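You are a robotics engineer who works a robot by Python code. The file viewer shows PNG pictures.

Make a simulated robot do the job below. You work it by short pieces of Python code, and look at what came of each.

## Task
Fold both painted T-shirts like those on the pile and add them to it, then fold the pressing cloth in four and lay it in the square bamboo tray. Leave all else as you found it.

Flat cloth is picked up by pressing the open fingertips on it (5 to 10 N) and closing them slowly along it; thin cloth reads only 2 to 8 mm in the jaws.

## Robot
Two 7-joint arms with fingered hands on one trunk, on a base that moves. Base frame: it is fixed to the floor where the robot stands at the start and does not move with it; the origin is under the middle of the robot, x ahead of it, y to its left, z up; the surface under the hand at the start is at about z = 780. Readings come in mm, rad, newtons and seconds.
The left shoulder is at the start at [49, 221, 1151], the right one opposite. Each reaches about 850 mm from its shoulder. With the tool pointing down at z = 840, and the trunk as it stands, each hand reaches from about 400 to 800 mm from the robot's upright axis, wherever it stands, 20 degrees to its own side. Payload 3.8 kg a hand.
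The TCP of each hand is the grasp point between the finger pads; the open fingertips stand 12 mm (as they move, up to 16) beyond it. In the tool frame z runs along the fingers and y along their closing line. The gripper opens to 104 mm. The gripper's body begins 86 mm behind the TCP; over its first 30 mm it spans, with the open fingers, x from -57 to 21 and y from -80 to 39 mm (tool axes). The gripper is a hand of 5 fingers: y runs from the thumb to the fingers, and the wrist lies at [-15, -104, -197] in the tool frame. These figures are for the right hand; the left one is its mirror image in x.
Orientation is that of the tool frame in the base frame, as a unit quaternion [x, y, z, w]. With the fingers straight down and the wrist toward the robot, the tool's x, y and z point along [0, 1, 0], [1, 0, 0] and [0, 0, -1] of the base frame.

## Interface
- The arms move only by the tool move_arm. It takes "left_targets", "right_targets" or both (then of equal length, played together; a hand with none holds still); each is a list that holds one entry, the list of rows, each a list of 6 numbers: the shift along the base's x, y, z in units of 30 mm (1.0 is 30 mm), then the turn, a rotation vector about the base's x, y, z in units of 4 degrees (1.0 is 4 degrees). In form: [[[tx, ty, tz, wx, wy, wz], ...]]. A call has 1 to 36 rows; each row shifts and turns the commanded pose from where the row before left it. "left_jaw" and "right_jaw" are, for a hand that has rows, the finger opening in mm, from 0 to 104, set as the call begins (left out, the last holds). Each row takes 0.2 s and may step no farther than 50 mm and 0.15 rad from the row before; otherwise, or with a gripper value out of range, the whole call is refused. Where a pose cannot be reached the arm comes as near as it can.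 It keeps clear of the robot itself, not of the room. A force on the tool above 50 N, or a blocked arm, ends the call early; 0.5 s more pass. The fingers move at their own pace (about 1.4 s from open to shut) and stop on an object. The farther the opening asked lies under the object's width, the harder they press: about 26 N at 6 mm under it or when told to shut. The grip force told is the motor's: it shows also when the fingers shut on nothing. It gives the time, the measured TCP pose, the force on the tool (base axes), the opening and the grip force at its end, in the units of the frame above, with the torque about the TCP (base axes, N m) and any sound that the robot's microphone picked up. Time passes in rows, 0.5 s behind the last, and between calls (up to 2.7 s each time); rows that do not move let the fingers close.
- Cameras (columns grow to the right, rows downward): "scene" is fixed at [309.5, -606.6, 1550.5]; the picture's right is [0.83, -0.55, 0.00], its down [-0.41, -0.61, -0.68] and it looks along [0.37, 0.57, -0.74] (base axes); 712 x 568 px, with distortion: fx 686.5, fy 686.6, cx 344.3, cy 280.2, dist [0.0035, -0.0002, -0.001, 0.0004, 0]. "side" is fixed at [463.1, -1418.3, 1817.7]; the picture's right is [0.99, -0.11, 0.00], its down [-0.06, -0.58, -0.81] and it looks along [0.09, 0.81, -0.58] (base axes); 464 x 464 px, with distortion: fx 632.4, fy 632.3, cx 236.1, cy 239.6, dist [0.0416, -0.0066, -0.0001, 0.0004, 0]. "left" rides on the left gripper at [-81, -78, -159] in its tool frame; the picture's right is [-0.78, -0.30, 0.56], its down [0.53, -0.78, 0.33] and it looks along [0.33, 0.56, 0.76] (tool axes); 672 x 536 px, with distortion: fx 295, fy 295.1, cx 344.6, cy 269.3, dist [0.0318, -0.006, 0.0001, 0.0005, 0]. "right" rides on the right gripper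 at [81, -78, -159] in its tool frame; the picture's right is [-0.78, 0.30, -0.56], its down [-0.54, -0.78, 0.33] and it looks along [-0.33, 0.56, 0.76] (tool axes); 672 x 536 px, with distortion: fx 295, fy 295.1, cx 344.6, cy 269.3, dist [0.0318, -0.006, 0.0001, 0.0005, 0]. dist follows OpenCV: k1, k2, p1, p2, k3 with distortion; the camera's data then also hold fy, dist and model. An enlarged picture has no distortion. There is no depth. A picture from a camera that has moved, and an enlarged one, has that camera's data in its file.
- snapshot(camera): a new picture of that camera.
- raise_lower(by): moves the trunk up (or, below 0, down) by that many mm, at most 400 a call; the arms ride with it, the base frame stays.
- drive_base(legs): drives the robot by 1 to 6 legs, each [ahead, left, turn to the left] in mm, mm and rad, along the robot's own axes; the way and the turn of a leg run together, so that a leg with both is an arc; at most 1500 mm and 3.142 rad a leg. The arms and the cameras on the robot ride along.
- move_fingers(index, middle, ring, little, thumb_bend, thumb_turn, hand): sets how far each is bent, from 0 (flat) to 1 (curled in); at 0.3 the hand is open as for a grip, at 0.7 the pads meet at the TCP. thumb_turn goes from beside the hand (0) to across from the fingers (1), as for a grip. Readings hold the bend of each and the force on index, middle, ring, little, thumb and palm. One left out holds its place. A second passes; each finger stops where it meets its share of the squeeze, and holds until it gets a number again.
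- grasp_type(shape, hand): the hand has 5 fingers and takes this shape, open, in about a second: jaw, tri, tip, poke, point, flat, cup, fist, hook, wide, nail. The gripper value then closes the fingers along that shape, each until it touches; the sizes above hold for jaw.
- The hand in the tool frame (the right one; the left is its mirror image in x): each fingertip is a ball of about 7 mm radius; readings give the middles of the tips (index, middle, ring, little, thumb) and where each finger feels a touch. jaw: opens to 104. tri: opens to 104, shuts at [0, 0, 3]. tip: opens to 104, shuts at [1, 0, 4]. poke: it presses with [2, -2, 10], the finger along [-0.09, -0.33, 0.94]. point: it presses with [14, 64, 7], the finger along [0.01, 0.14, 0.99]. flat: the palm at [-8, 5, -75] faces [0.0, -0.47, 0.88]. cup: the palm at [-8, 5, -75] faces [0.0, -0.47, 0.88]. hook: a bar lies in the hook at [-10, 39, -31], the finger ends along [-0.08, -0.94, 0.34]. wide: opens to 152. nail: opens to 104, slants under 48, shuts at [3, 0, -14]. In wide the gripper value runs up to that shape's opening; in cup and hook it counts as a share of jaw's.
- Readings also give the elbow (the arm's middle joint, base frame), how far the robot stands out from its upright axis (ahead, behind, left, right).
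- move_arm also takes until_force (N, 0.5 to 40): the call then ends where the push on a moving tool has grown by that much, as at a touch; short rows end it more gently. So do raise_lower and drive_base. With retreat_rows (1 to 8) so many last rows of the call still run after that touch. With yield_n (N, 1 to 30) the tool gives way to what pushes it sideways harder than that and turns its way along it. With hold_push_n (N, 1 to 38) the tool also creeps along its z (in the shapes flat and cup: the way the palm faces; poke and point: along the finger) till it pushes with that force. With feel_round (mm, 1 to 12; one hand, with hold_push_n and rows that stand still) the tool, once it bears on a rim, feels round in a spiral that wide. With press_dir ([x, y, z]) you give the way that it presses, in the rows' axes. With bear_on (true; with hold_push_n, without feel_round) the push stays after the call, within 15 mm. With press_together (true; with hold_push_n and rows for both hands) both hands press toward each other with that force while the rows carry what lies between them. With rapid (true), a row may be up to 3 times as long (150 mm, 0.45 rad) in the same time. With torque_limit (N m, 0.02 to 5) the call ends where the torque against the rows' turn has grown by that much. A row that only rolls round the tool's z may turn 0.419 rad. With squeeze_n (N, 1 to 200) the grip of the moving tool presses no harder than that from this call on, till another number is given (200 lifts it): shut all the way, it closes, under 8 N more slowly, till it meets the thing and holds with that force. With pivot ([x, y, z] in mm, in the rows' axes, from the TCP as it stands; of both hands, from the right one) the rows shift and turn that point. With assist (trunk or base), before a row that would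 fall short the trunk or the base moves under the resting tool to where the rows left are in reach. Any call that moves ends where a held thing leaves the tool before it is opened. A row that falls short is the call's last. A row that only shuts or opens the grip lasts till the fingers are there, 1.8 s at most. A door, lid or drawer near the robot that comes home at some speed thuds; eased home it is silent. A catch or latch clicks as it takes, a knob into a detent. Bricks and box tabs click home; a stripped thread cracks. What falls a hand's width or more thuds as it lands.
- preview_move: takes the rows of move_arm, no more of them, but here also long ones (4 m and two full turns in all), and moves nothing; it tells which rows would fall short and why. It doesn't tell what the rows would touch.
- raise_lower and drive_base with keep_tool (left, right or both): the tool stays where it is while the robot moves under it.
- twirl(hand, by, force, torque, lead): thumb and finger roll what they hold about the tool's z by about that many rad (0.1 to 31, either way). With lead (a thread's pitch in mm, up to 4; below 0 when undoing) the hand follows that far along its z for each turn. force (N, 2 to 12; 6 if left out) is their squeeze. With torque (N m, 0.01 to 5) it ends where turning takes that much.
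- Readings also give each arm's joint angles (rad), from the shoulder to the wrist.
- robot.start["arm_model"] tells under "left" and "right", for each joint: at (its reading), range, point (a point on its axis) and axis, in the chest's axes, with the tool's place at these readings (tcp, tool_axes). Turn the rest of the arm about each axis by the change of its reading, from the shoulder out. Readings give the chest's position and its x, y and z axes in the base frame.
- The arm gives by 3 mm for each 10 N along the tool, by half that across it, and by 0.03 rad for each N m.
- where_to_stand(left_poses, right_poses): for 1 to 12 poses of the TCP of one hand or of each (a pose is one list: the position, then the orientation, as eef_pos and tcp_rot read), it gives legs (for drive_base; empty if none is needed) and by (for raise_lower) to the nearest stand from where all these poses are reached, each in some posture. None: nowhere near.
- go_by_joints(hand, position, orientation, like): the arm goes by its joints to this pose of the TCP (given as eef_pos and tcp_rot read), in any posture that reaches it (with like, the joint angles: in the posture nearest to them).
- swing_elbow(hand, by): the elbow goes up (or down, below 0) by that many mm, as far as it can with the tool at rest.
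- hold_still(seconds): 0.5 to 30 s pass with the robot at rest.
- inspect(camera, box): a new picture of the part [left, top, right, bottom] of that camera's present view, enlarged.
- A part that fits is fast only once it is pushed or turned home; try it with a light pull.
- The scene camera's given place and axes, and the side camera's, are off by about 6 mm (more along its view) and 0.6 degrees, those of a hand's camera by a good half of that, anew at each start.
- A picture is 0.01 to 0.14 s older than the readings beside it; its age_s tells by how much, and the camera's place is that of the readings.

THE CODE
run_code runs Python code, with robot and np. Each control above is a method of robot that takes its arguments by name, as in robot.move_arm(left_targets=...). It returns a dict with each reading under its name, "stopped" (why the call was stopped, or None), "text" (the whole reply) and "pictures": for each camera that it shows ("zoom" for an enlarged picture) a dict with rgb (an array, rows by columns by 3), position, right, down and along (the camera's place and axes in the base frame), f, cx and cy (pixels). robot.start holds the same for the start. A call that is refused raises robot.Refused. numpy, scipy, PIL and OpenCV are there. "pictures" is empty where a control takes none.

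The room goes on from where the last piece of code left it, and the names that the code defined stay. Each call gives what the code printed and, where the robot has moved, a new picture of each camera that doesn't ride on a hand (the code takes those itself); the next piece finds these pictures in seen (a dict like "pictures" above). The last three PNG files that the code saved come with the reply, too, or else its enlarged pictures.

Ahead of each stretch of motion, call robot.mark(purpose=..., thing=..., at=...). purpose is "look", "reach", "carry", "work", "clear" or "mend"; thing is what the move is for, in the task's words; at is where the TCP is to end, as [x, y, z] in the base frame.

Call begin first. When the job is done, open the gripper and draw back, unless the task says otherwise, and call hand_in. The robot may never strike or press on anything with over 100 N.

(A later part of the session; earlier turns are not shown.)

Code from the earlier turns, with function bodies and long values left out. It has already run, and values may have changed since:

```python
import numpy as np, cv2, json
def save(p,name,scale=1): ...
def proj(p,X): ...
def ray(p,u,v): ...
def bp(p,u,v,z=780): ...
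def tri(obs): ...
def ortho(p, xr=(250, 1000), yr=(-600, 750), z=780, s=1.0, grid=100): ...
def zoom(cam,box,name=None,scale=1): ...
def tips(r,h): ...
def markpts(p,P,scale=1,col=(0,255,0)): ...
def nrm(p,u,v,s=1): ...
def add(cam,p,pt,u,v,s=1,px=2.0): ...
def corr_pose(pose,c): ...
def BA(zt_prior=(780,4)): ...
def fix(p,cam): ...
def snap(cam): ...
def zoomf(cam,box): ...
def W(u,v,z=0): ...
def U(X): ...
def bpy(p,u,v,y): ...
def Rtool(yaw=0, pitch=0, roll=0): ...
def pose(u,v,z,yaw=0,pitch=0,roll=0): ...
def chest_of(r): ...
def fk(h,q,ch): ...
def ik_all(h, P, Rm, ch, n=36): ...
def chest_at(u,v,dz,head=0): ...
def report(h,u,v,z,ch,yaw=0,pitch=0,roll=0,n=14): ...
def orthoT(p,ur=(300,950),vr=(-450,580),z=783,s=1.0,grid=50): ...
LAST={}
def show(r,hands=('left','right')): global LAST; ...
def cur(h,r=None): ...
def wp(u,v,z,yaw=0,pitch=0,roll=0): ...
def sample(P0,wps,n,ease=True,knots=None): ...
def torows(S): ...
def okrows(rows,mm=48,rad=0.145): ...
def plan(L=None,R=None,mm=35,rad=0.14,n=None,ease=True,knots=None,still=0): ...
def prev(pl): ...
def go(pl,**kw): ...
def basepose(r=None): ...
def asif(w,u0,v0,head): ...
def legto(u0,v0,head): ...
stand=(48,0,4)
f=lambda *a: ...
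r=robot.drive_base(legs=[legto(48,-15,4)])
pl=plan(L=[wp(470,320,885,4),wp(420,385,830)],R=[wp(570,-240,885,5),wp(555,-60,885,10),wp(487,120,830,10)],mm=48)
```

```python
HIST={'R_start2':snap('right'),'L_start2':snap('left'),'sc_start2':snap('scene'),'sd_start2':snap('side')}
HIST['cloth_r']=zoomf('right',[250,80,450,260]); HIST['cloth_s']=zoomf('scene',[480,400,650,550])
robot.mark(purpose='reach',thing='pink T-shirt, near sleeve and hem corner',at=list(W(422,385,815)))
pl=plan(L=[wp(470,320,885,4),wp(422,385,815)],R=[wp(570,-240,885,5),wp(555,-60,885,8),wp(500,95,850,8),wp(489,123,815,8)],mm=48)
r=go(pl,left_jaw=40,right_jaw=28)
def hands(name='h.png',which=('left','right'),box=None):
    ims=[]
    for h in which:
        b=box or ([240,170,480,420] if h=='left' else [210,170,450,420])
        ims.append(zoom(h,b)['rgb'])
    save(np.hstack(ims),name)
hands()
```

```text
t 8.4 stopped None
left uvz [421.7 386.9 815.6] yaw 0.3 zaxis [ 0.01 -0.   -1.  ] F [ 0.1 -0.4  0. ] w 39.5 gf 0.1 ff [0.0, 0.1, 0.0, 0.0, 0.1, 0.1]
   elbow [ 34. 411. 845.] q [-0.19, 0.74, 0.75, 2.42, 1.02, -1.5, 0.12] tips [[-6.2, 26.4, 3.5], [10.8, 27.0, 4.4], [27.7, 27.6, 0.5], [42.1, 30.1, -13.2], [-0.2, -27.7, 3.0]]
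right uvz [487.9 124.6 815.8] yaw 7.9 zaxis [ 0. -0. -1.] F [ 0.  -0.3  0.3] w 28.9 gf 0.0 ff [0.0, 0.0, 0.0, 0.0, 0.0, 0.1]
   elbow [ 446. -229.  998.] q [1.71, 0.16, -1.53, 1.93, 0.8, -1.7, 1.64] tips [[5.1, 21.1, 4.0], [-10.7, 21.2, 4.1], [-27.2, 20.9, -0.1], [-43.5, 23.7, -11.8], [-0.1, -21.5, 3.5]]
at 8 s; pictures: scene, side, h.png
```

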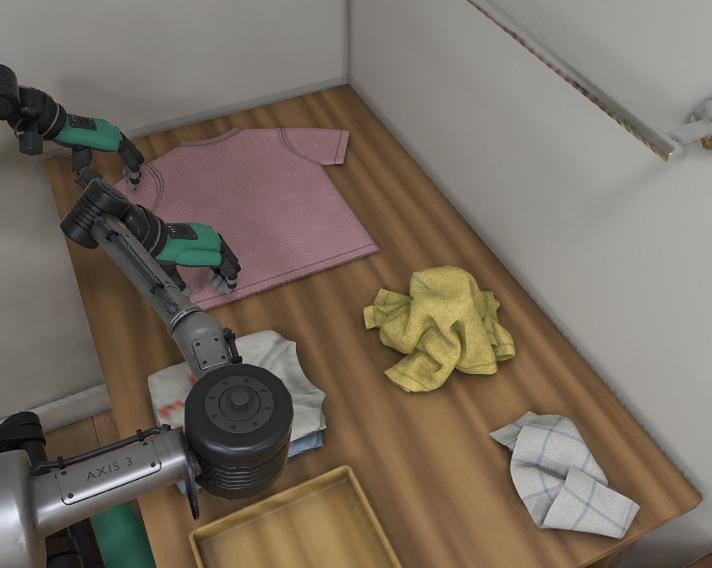

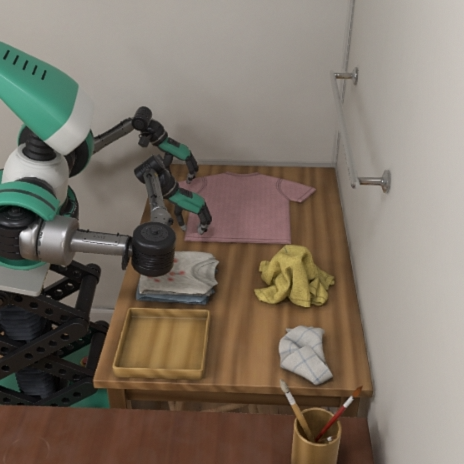

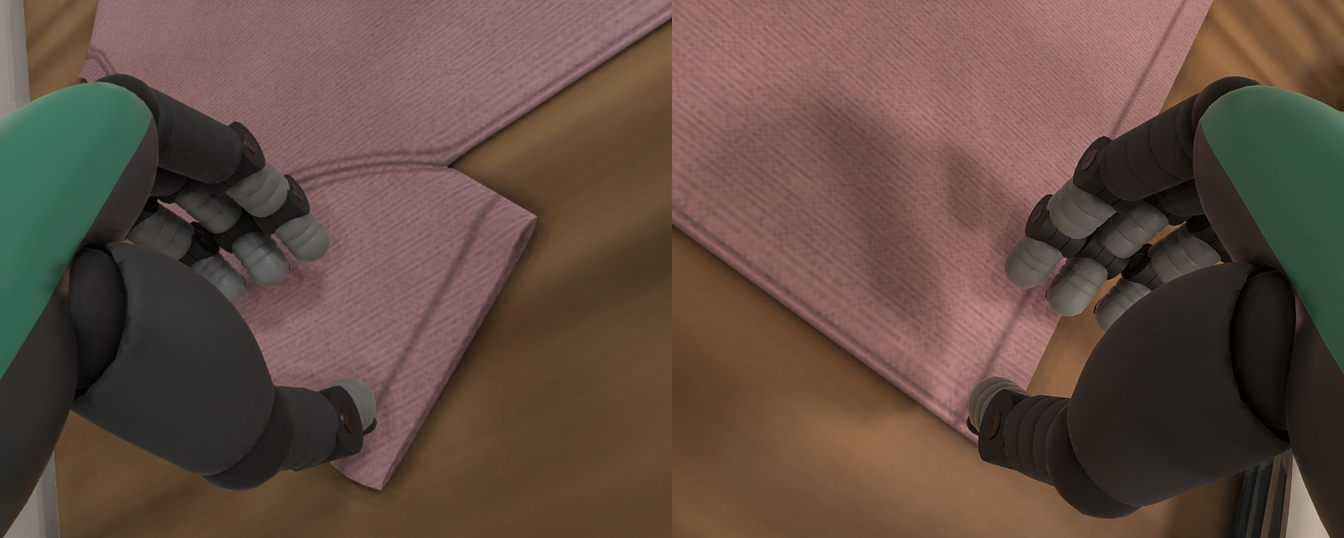

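```python
def overlay(im,P,ur,vr,s,col=(0,255,0),rad=7):
    for X in np.atleast_2d(P):
        cv2.circle(im,(int(round((X[0]-ur[0])*s)),int(round((vr[1]-X[1])*s))),max(2,int(rad*s)),col,1)
    return im
def handmap(h,z=784,half=90,s=3.4,c=None,grid=20):
    p=snap(h);c=U(cur(h)[0]) if c is None else c;ur=(c[0]-half,c[0]+half);vr=(c[1]-half,c[1]+half)
    im=orthoT(p,ur,vr,z,s,grid);n=int(2*half*s)-2
    return overlay(im,U(tips(LAST,h))[[0,1,2,4]],ur,vr,s)[:n,:n].copy()
save(np.hstack([handmap('left'),handmap('right')]),'a.png')
```

```text
at 8 s; pictures: a.png
```

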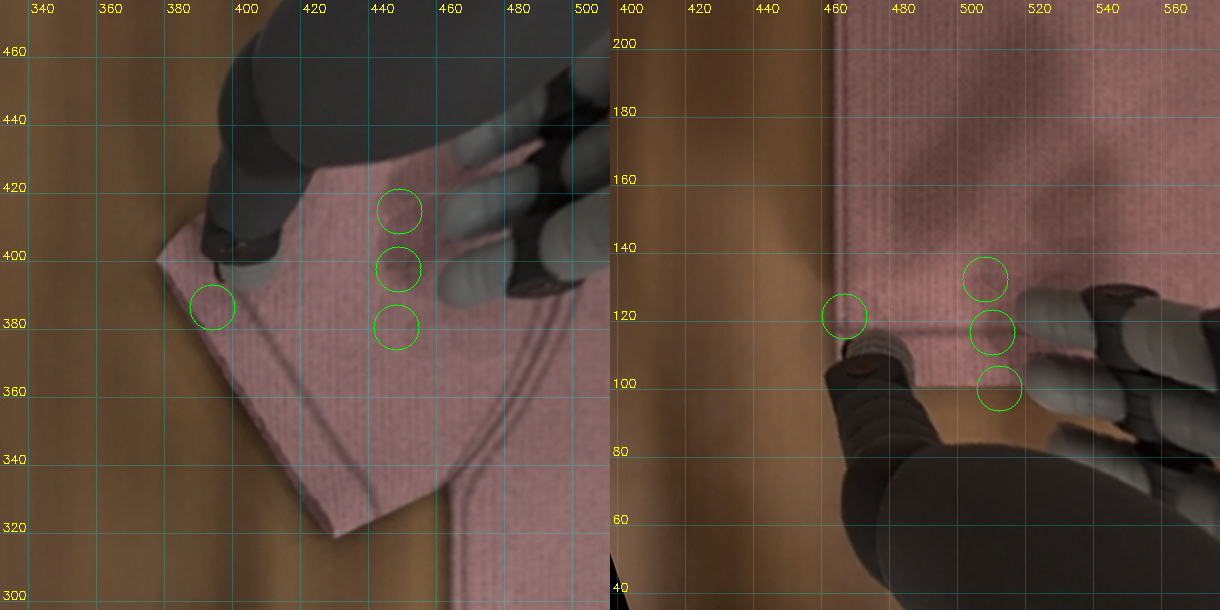

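```python
def rel(du=0,dv=0,dz=0,n=1,yaw=0):
    d=W(du,dv,dz)/30/n;return [[float(d[0]),float(d[1]),float(d[2]),0,0,yaw/4/n] for _ in range(n)]
ST=lambda n:[[0]*6 for _ in range(n)]
r=go(dict(left_targets=[rel(1,0,-9,2)+ST(5)],right_targets=[rel(2,0,-9,2)+ST(5)]),hold_push_n=7)
print(r['text'][:300]);hands()
```

```text
t 9.9 stopped None
left uvz [422.8 385.  793.6] yaw 0.3 zaxis [ 0.01 -0.   -1.  ] F [-0.6 -0.1  7.5] w 39.7 gf 0.1 ff [0.1, 0.0, 0.0, 0.0, 0.0, 0.1]
   elbow [ 23. 402. 841.] q [-0.22, 0.7, 0.71, 2.41, 0.96, -1.44, 0.09] tips [[-6.2, 26.4, 3.5], [10.8, 27.0, 4.4], [27.7, 27.6, 0.5], [42.1, 30.1, -13.2], [-0.2, -27.7, 3.0]]
right uvz [490.5 124.3 793.3] yaw 8.0 zaxis [ 0.01  0.   -1.  ] F [ 0.7 -1.2  8.1] w 29.1 gf 0.0 ff [0.1, 0.1, 0.1, 0.1, 0.0, 0.0]
   elbow [ 440. -230.  984.] q [1.68, 0.16, -1.57, 1.91, 0.74, -1.66, 1.65] tips [[5.1, 21.1, 4.0], [-10.9, 19.1, 3.6], [-27.2, 20.9, -0.1], [-43.5, 23.7, -11.8], [-0.1, -21.5, 3.5]]
clock: 9.9
left_eef_pos: [475.6, 317.4, 793.6]
left_tcp_rot: [0.757, 0.654, 0.002, 0.003]
left_ft_force: [-0.6, 0.0, 7.5]
left_mean force: [0.03, 0.27, 1.88]
left_wrist_torque: [0.06, 0.15, -0.02]
left_grip_width: 39.7
left_grip_force: 0.1
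left_shape: jaw
left_bend: [0.55, 0.55, 0.55, 0.54, 0.55, 1.
at 10 s; pictures: scene, side, h.png
```

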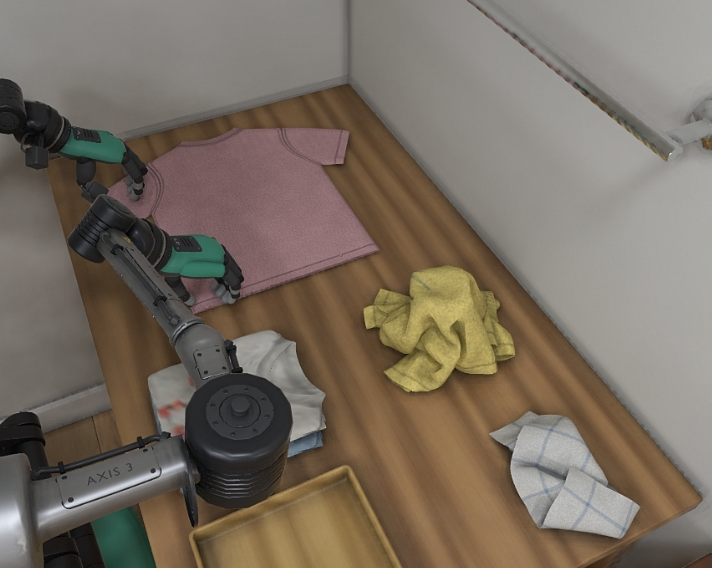

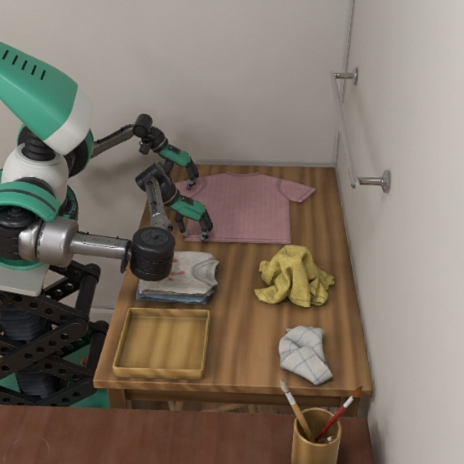

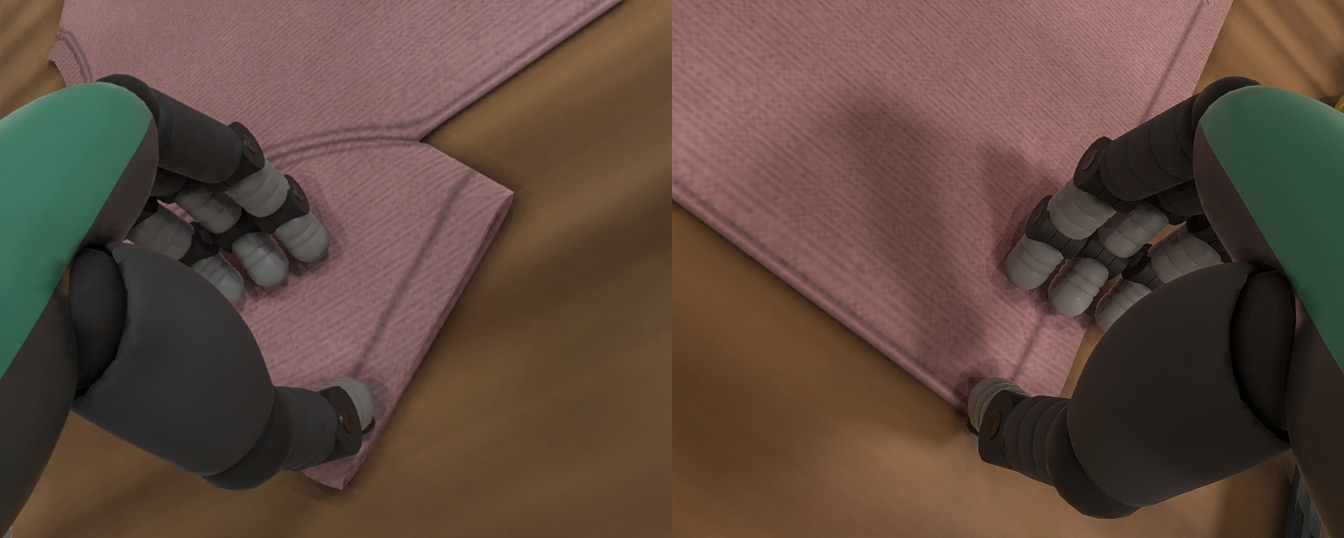

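```python
robot.mark(purpose='work',thing='pink T-shirt: pinch the near edge',at=list(W(441,385,794)))
r=go(dict(left_targets=[rel(9,0,0,2)+ST(1)],right_targets=[rel(6.5,1,0,2)+ST(1)]),hold_push_n=7,left_jaw=20,right_jaw=14)
hands()
```

```text
t 11.2 stopped None
left uvz [429.6 385.9 791.7] yaw 0.3 zaxis [ 0. -0. -1.] F [ 1.1 -0.6  1.7] w 19.7 gf 15.5 ff [0.0, 0.1, 0.0, 0.1, 0.0, 0.0]
   elbow [ 34. 408. 843.] q [-0.2, 0.72, 0.68, 2.39, 0.96, -1.44, 0.11] tips [[-5.8, 10.8, 2.0], [10.6, 13.8, 1.8], [27.2, 13.8, -0.1], [42.5, 14.2, -10.9], [-1.2, -8.1, -0.2]]
right uvz [495.9 125.6 791.2] yaw 8.0 zaxis [ 0.  0. -1.] F [-1.   0.2  4.1] w 14.1 gf 14.1 ff [0.1, 0.1, 0.0, 0.1, 0.1, 0.0]
   elbow [ 440. -230.  984.] q [1.68, 0.16, -1.57, 1.9, 0.75, -1.65, 1.63] tips [[5.3, 10.2, 1.5], [-11.1, 9.2, 1.7], [-27.3, 10.1, 0.1], [-43.4, 11.0, -12.1], [0.6, -3.0, -1.4]]
at 12 s; pictures: scene, side, h.png
```

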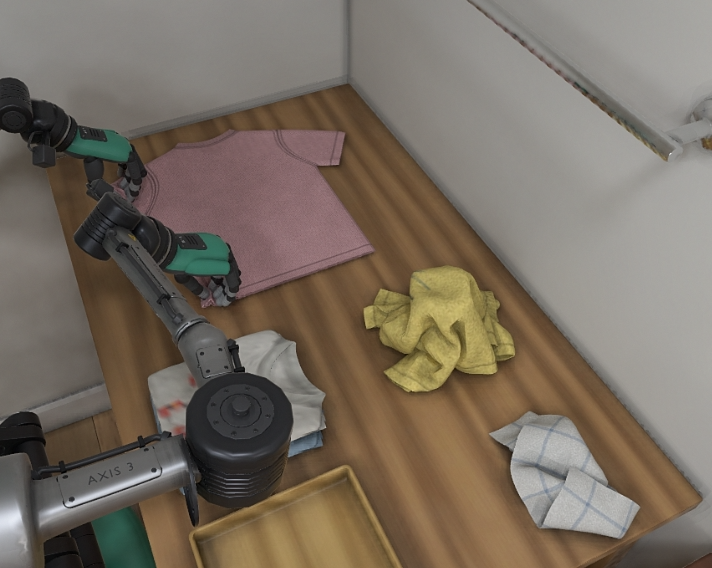

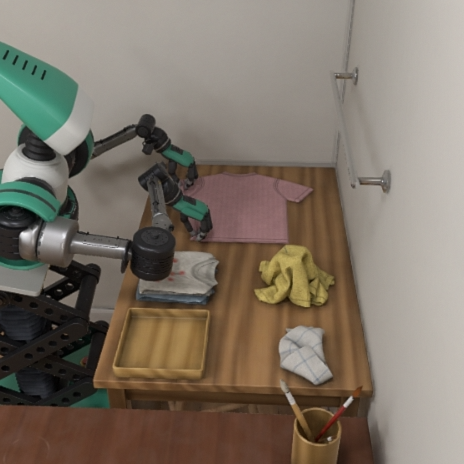

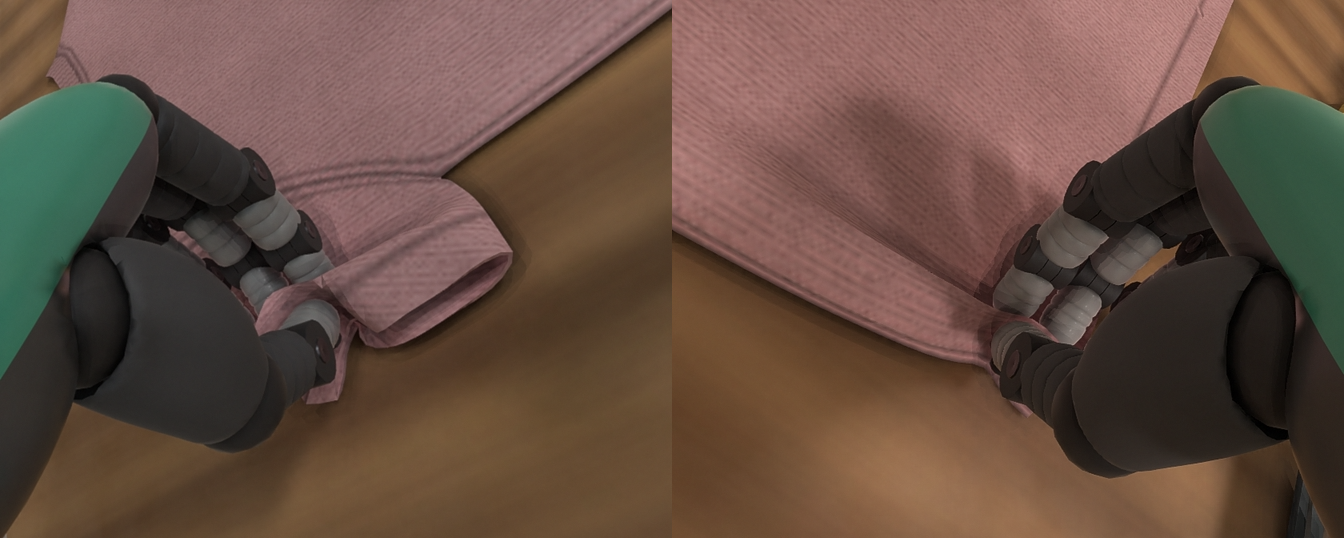

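```python
def maps(name='m.png',ur=(340,920),vr=(20,560),z=784,s=1.25,cams=('scene','side'),grid=50):
    ims=[]
    for c in cams:
        p=snap(c)
        if c in('scene','side'):
            P=np.array([W(a,b,zz) for a in ur for b in vr for zz in(z,)]);uv=proj(p,P);H,Wd=p['rgb'].shape[:2]
            box=[int(max(0,uv[:,0].min())),int(max(0,uv[:,1].min())),int(min(Wd,uv[:,0].max())),int(min(H,uv[:,1].max()))]
            p=zoomf(c,box)
        ims.append(orthoT(p,ur,vr,z,s,grid))
    save(np.hstack(ims),name)
maps(cams=('scene','left'))
save(np.hstack([handmap('left'),handmap('right')]),'a.png')
```

```text
at 12 s; pictures: m.png, a.png
```

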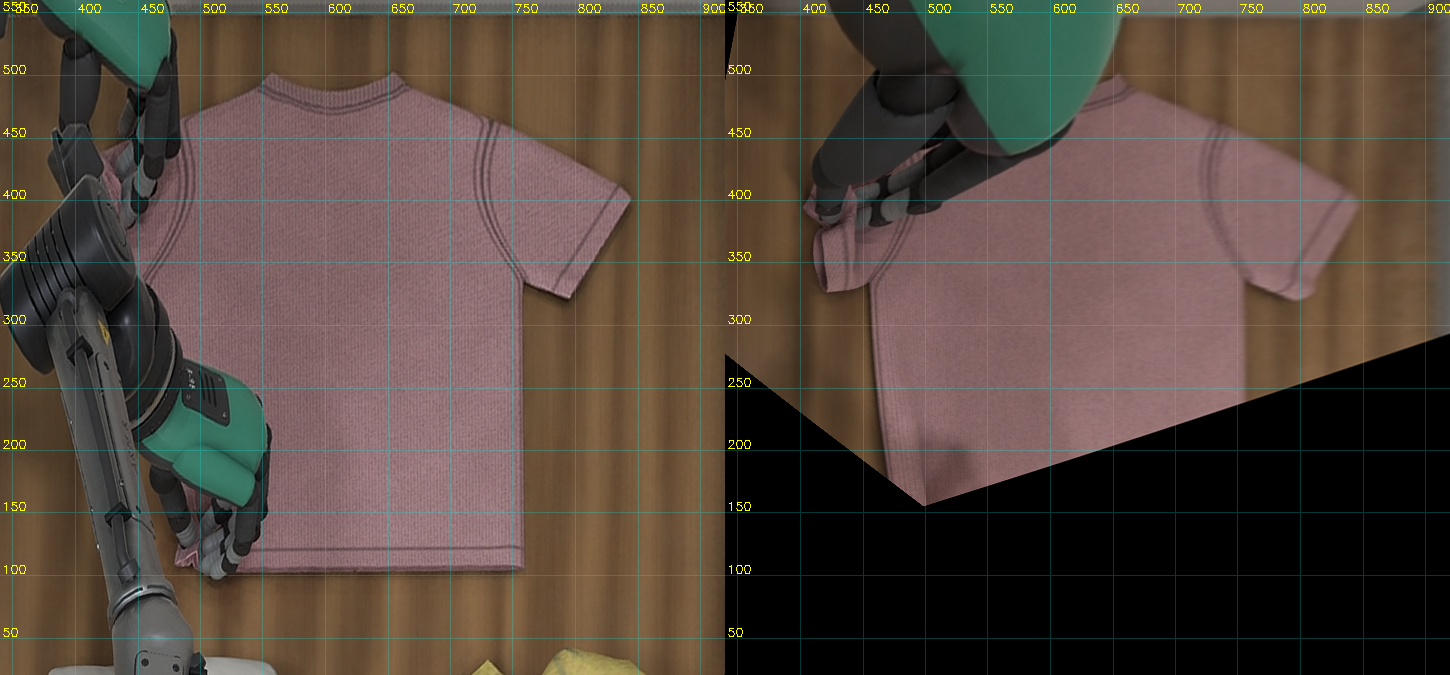

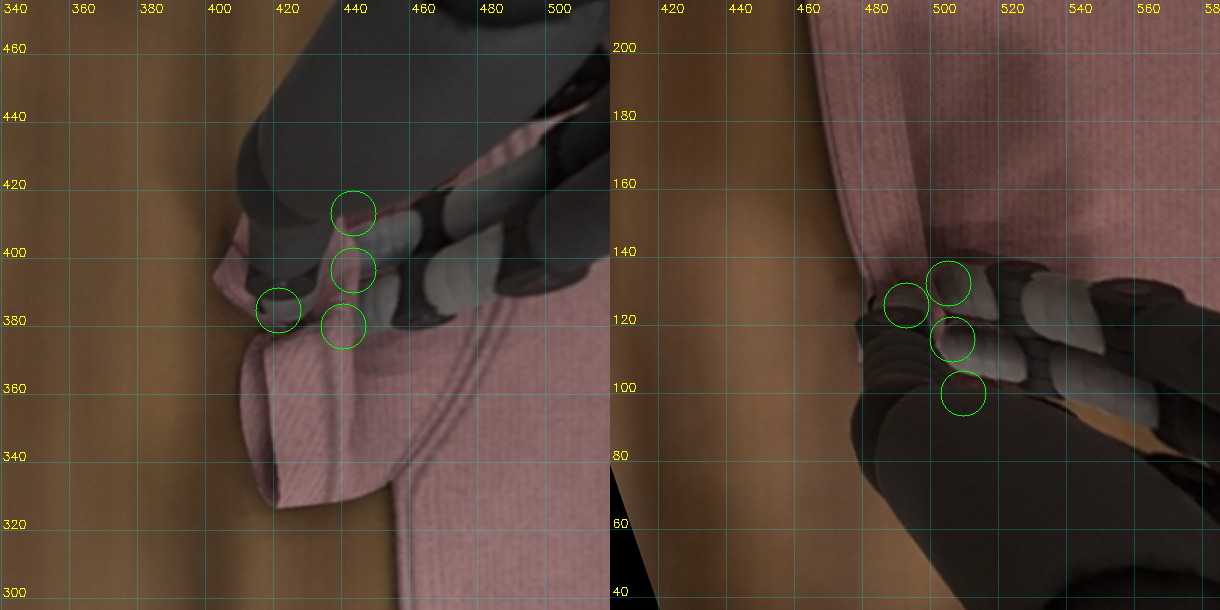

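```python
robot.mark(purpose='work',thing='pink T-shirt: fold the near side in',at=list(W(612,386,812)))
pl=plan(L=[wp(445,386,830),wp(481,386,862),wp(530,386,872),wp(580,386,851),wp(612,386,813)],R=[wp(500,125,803,8),wp(511,125,814,6),wp(527,125,819,4),wp(543,125,815,2),wp(555,125,806,0)],n=14,knots=np.linspace(0,1,6))
for v in pl.values(): v[0][:0]=ST(2)
prev(pl)
r=go(pl,left_jaw=0,right_jaw=0)
hands();maps(cams=('scene','side'))
```

```text
rows 16 | every row is in reach
t 16.2 stopped None
left uvz [615.2 387.4 811.6] yaw -0.2 zaxis [ 0. -0. -1.] F [ 0.1 -0.6 -0.1] w 0.0 gf 26.5 ff [0.0, 0.0, 0.0, 0.0, 0.0, 0.1]
   elbow [201. 463. 914.] q [0.77, 1.04, -0.28, 1.79, 0.98, -1.28, 0.27] tips [[-4.4, 5.3, 4.7], [11.8, 5.5, 3.7], [27.1, -0.9, 0.2], [42.6, 2.6, -12.4], [0.0, -3.9, 1.3]]
right uvz [555.  124.4 803.5] yaw 0.2 zaxis [-0.01 -0.   -1.  ] F [-1.   0.1 -1. ] w 3.4 gf 25.8 ff [0.0, 0.0, 0.0, 0.0, 0.0, 0.1]
   elbow [ 444. -217.  994.] q [1.7, 0.12, -1.53, 1.69, 0.78, -1.64, 1.59] tips [[2.4, 8.9, 3.4], [-10.7, 5.6, 1.3], [-27.6, 3.0, -0.3], [-42.1, 5.2, -12.5], [-2.5, -4.7, 1.1]]
at 18 s; pictures: scene, side, h.png, m.png
```

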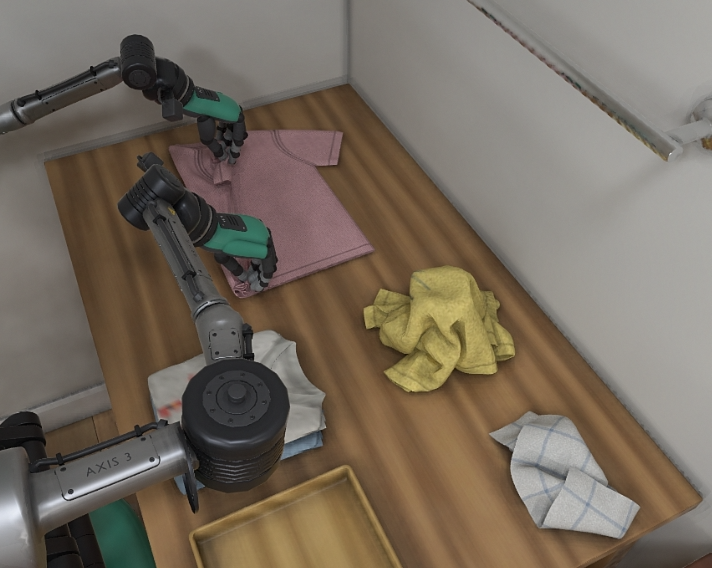

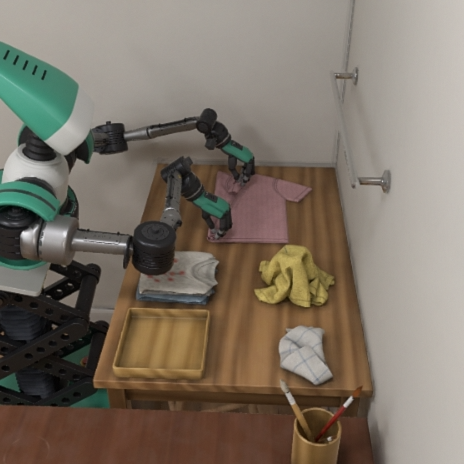

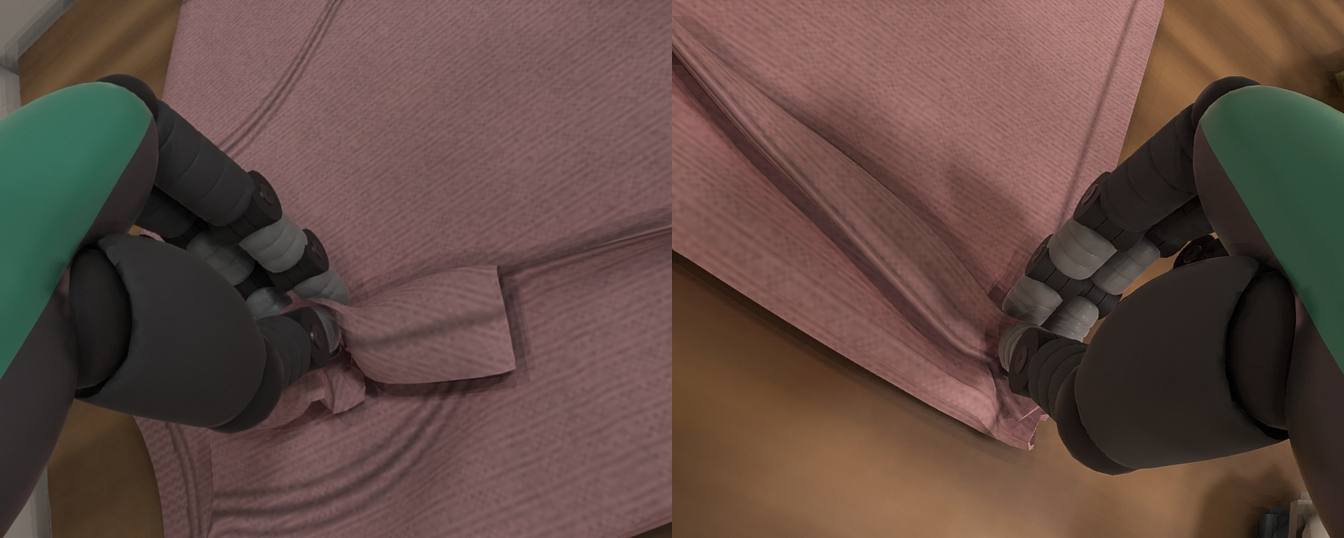

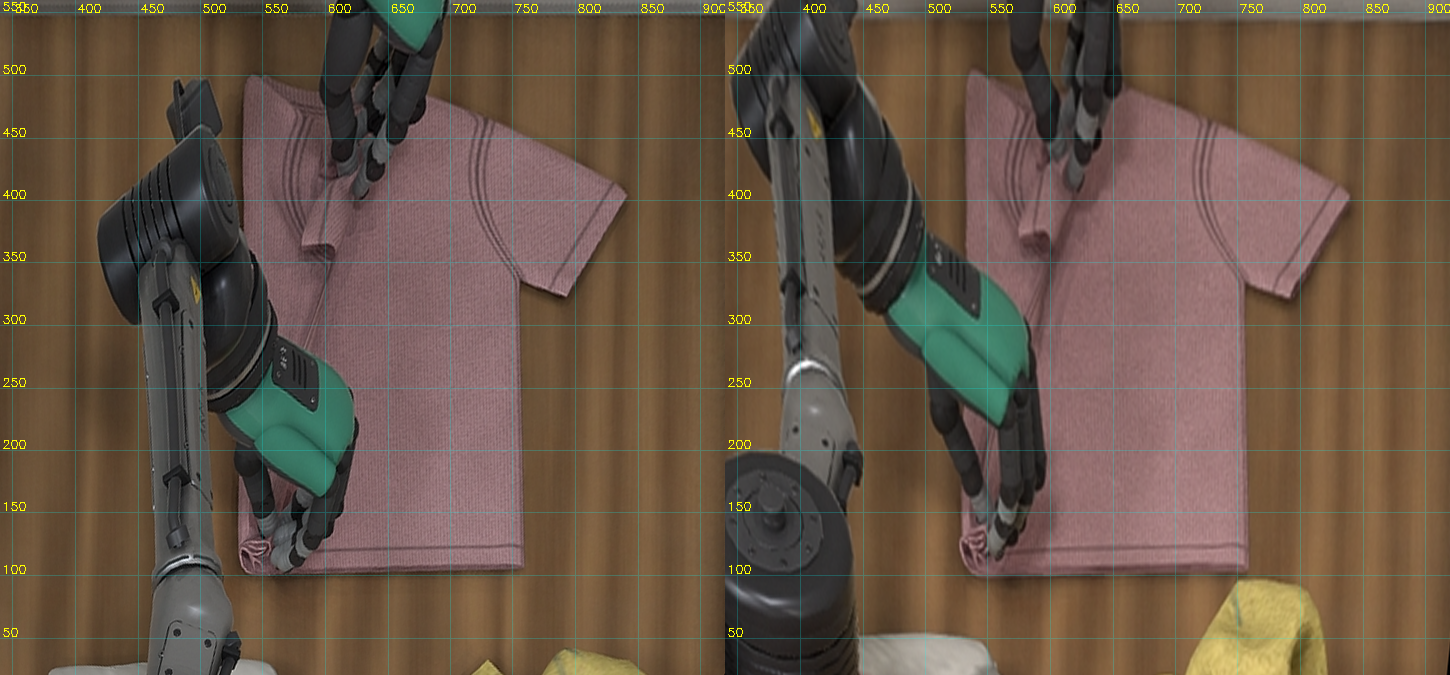

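```python
save(zoom('scene',[215,250,295,310]),'a.png')
robot.mark(purpose='clear',thing='pink T-shirt',at=list(W(690,386,850)))
pl=plan(L=[wp(630,387,812),wp(660,387,820),wp(700,386,850)],R=[wp(570,124,804),wp(598,124,812),wp(640,124,845)],n=8,knots=[0,.3,.6,1],ease=False)
r=go(pl,left_jaw=40,right_jaw=34)
hands();maps(cams=('scene','side'))
```

```text
t 20.4 stopped None
left uvz [699.8 386.4 851.6] yaw -0.2 zaxis [-0.    0.01 -1.  ] F [0.3 0.9 0.5] w 40.3 gf 0.0 ff [0.0, 0.1, 0.0, 0.0, 0.0, 0.0]
   elbow [290. 416. 924.] q [1.18, 0.78, -0.45, 1.41, 0.87, -1.38, 0.12] tips [[-5.3, 27.7, 3.7], [11.0, 26.4, 4.4], [27.6, 26.8, -0.7], [41.9, 29.7, -12.2], [-0.5, -27.7, 3.2]]
right uvz [641.6 123.3 846.1] yaw -0.3 zaxis [ 0.  0. -1.] F [ 0.  -0.2  0.3] w 34.2 gf 0.1 ff [0.0, 0.1, 0.0, 0.0, 0.0, 0.1]
   elbow [ 444. -207. 1016.] q [1.77, 0.08, -1.46, 1.4, 0.84, -1.53, 1.37] tips [[5.9, 24.0, 3.8], [-11.4, 24.1, 4.2], [-26.5, 23.4, 0.2], [-41.9, 26.3, -12.0], [-0.1, -25.5, 2.9]]
at 20 s; pictures: scene, side, a.png, h.png, m.png
```

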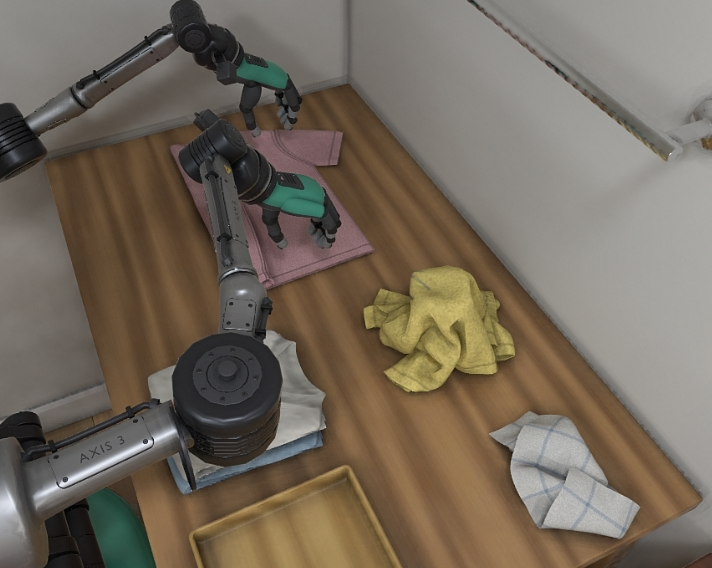

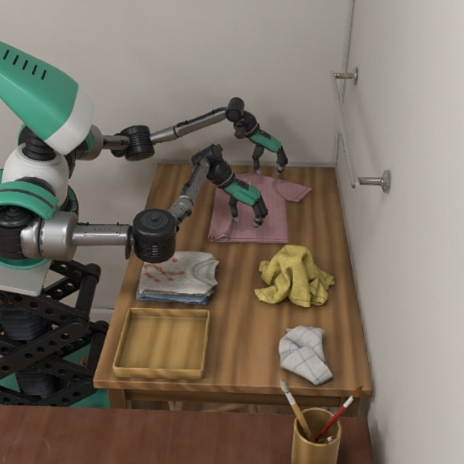

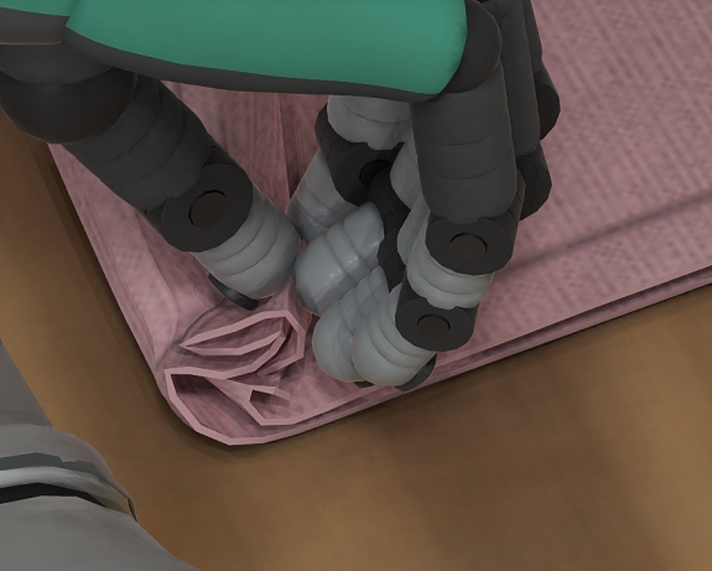

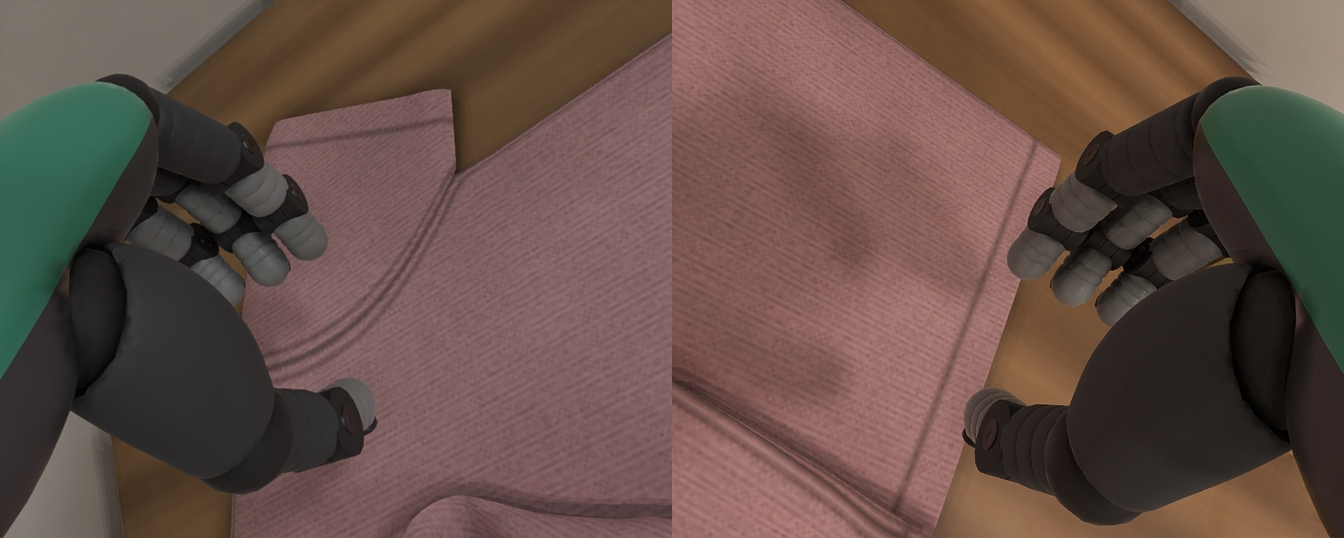

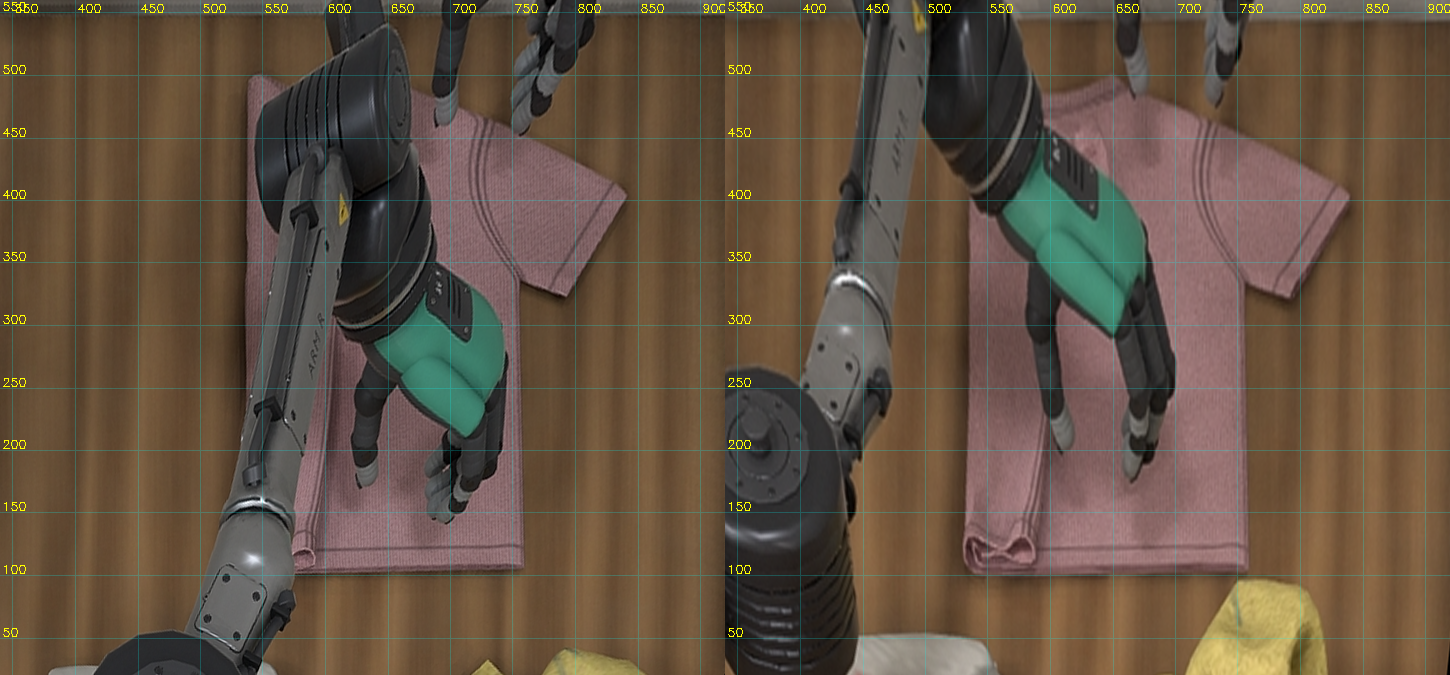

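```python
save(zoom('side',[195,200,265,255]),'a.png',2)
save(np.hstack([zoom('left',[200,250,560,536])['rgb'],zoom('right',[0,200,400,520])['rgb'][:534]]) if False else zoom('left',[200,250,560,536])['rgb'],'b.png',1.4)
save(snap('right'),'c.png',1.4)
```

```text
at 20 s; pictures: a.png, b.png, c.png
```

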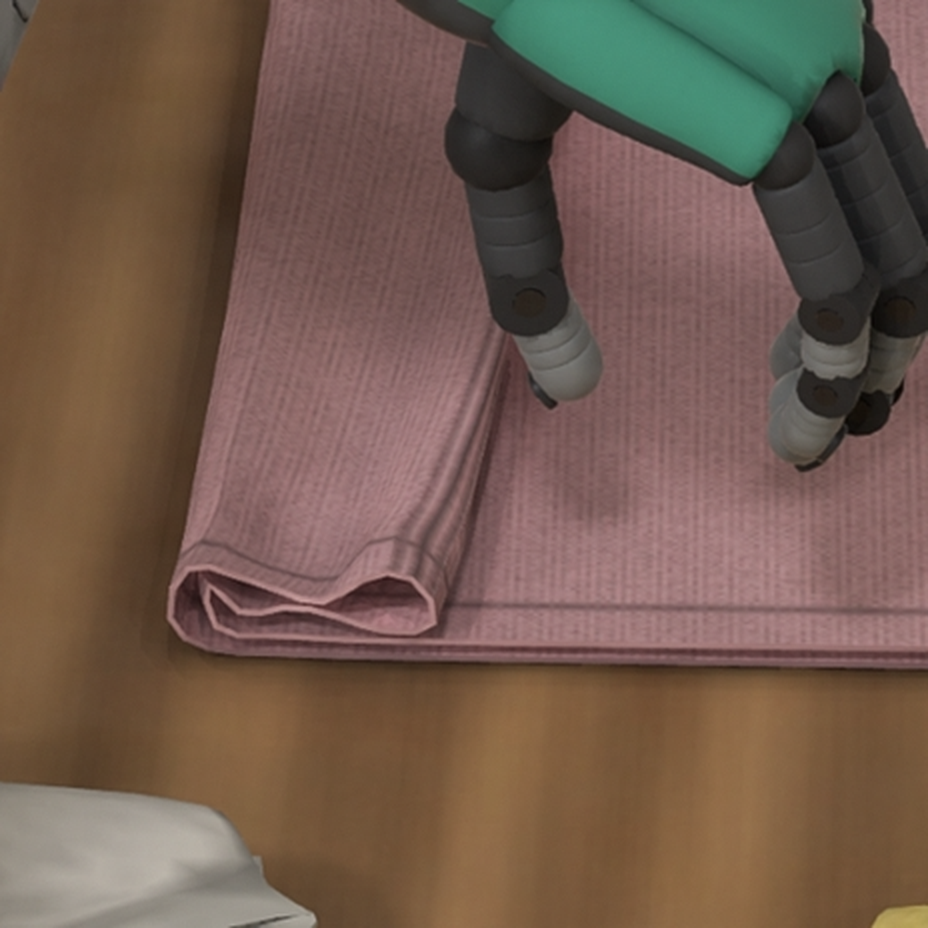

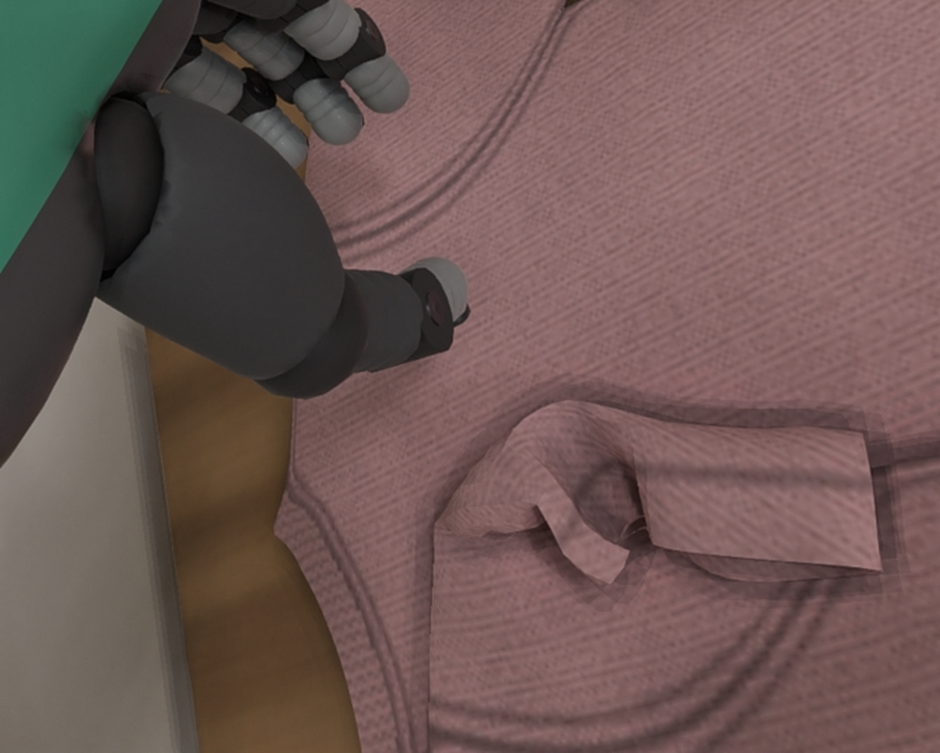

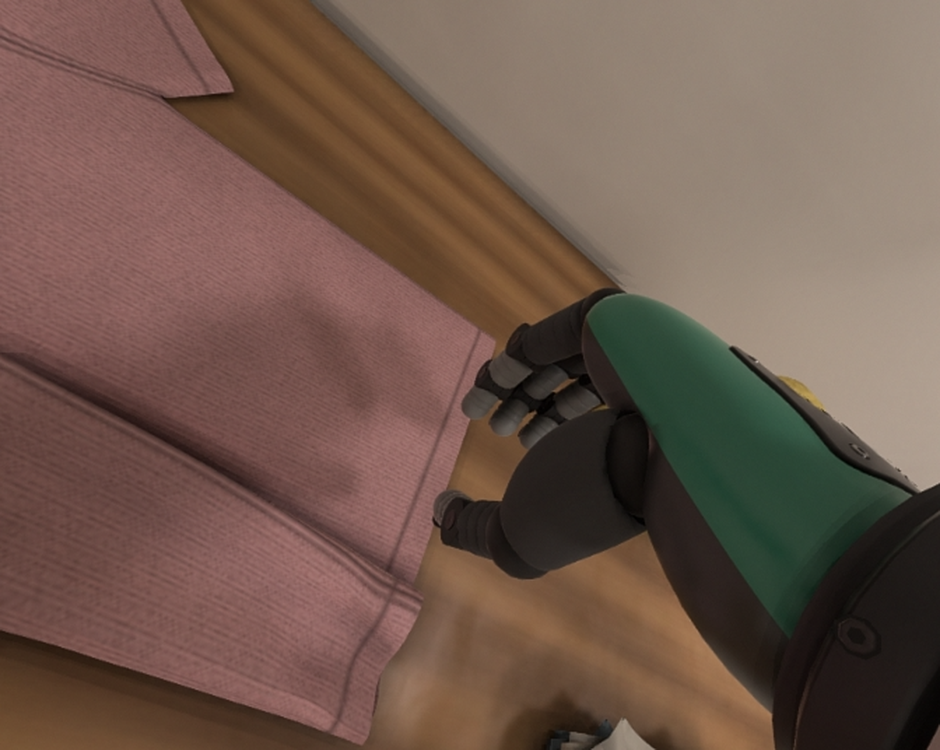

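```python
pL=zoomf('left',[280,330,560,536]);pS=zoomf('side',[215,155,275,215])
kw=dict(ur=(520,700),vr=(290,470),z=797,s=3.4,grid=20)
save(np.hstack([orthoT(pL,**kw),orthoT(pS,**kw)]),'a.png')
save(pS,'b.png',1.6)
```

```text
at 20 s; pictures: a.png, b.png
```

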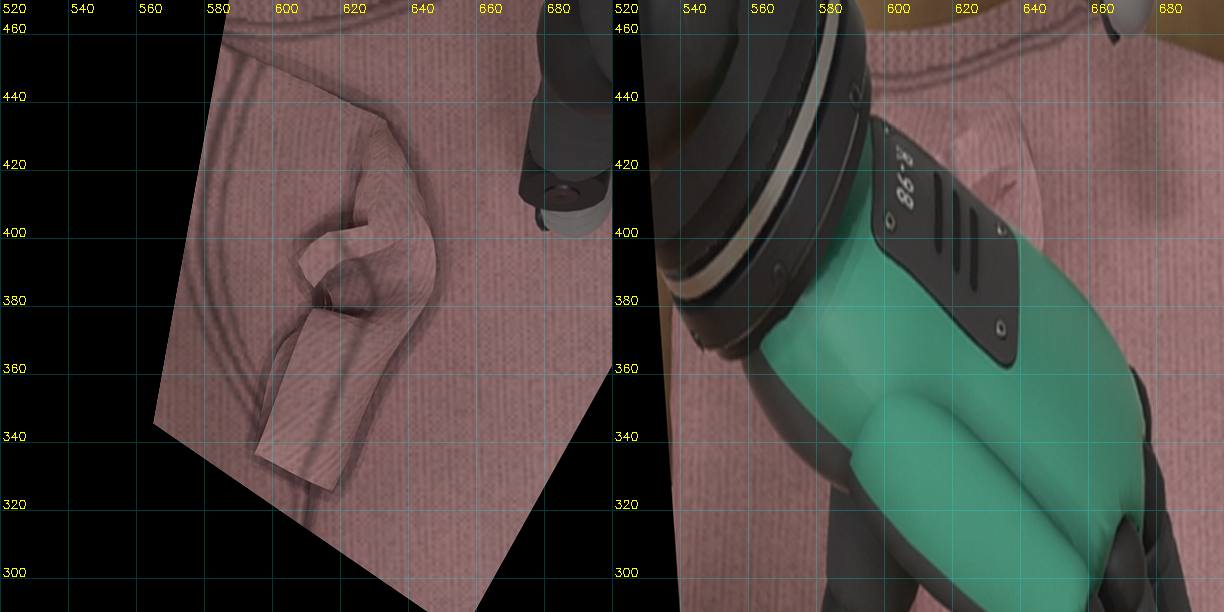

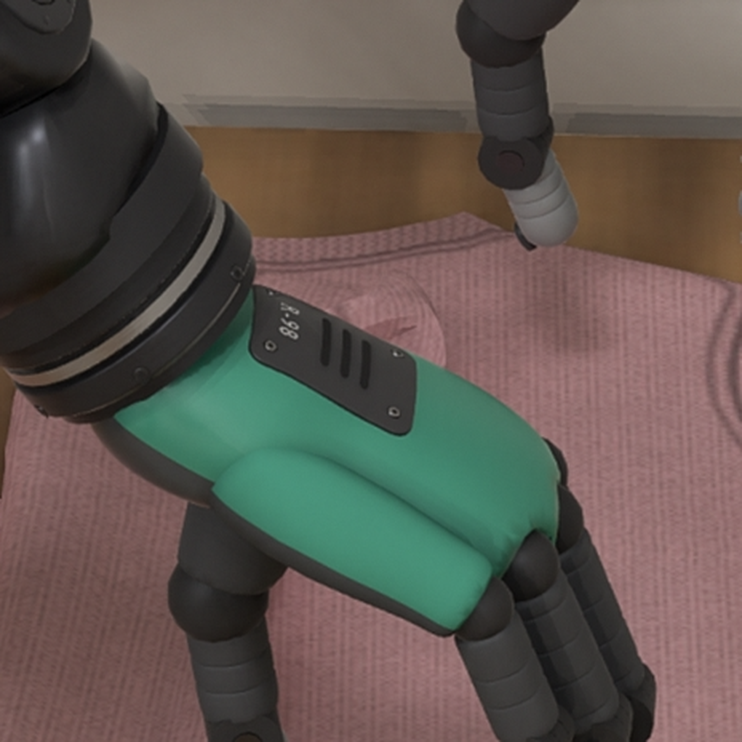

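```python
robot.mark(purpose='mend',thing='pink T-shirt: smooth the near sleeve',at=list(W(690,352,825)))
L=[wp(610,382,835,-8),wp(578,380,812,-14),wp(586,377,802,-15),wp(620,369,802,-15),wp(660,360,801,-15),wp(690,354,825,-12)]
R=[wp(660,123,843,1),wp(678,123,840,2),wp(690,123,837,3),wp(705,123,833,4),wp(718,123,828,4),wp(727,124,822,5)]
pl=plan(L=L,R=R,n=18,knots=[0,.22,.36,.46,.66,.86,1],ease=False);prev(pl)
r=go(pl,left_jaw=4,right_jaw=28)
save(np.hstack([snap('left')['rgb'],snap('right')['rgb']]),'h.png')
```

```text
rows 18 | every row is in reach
t 24.4 stopped None
left uvz [688.5 352.8 824. ] yaw -11.8 zaxis [ 0. -0. -1.] F [ 0.5 -0.2  0.5] w 4.1 gf 0.1 ff [0.0, 0.0, 0.1, 0.1, 0.1, 0.0]
   elbow [282. 414. 910.] q [1.1, 0.78, -0.44, 1.45, 0.98, -1.33, -0.04] tips [[-6.8, 8.9, 3.8], [11.3, 8.5, 4.3], [27.6, 9.7, 0.2], [42.1, 11.8, -11.7], [1.2, -9.0, 3.4]]
right uvz [724.4 124.4 822.7] yaw 5.2 zaxis [ 0.01 -0.   -1.  ] F [-0.8 -0.  -0.4] w 28.8 gf 0.0 ff [0.1, 0.0, 0.0, 0.0, 0.1, 0.0]
   elbow [ 436. -173. 1006.] q [1.74, -0.04, -1.44, 0.97, 0.84, -1.27, 1.05] tips [[6.4, 20.5, 4.0], [-10.8, 20.9, 4.5], [-27.2, 21.0, -0.6], [-43.1, 23.2, -11.5], [-0.1, -22.1, 3.6]]
at 24 s; pictures: scene, side, h.png
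```

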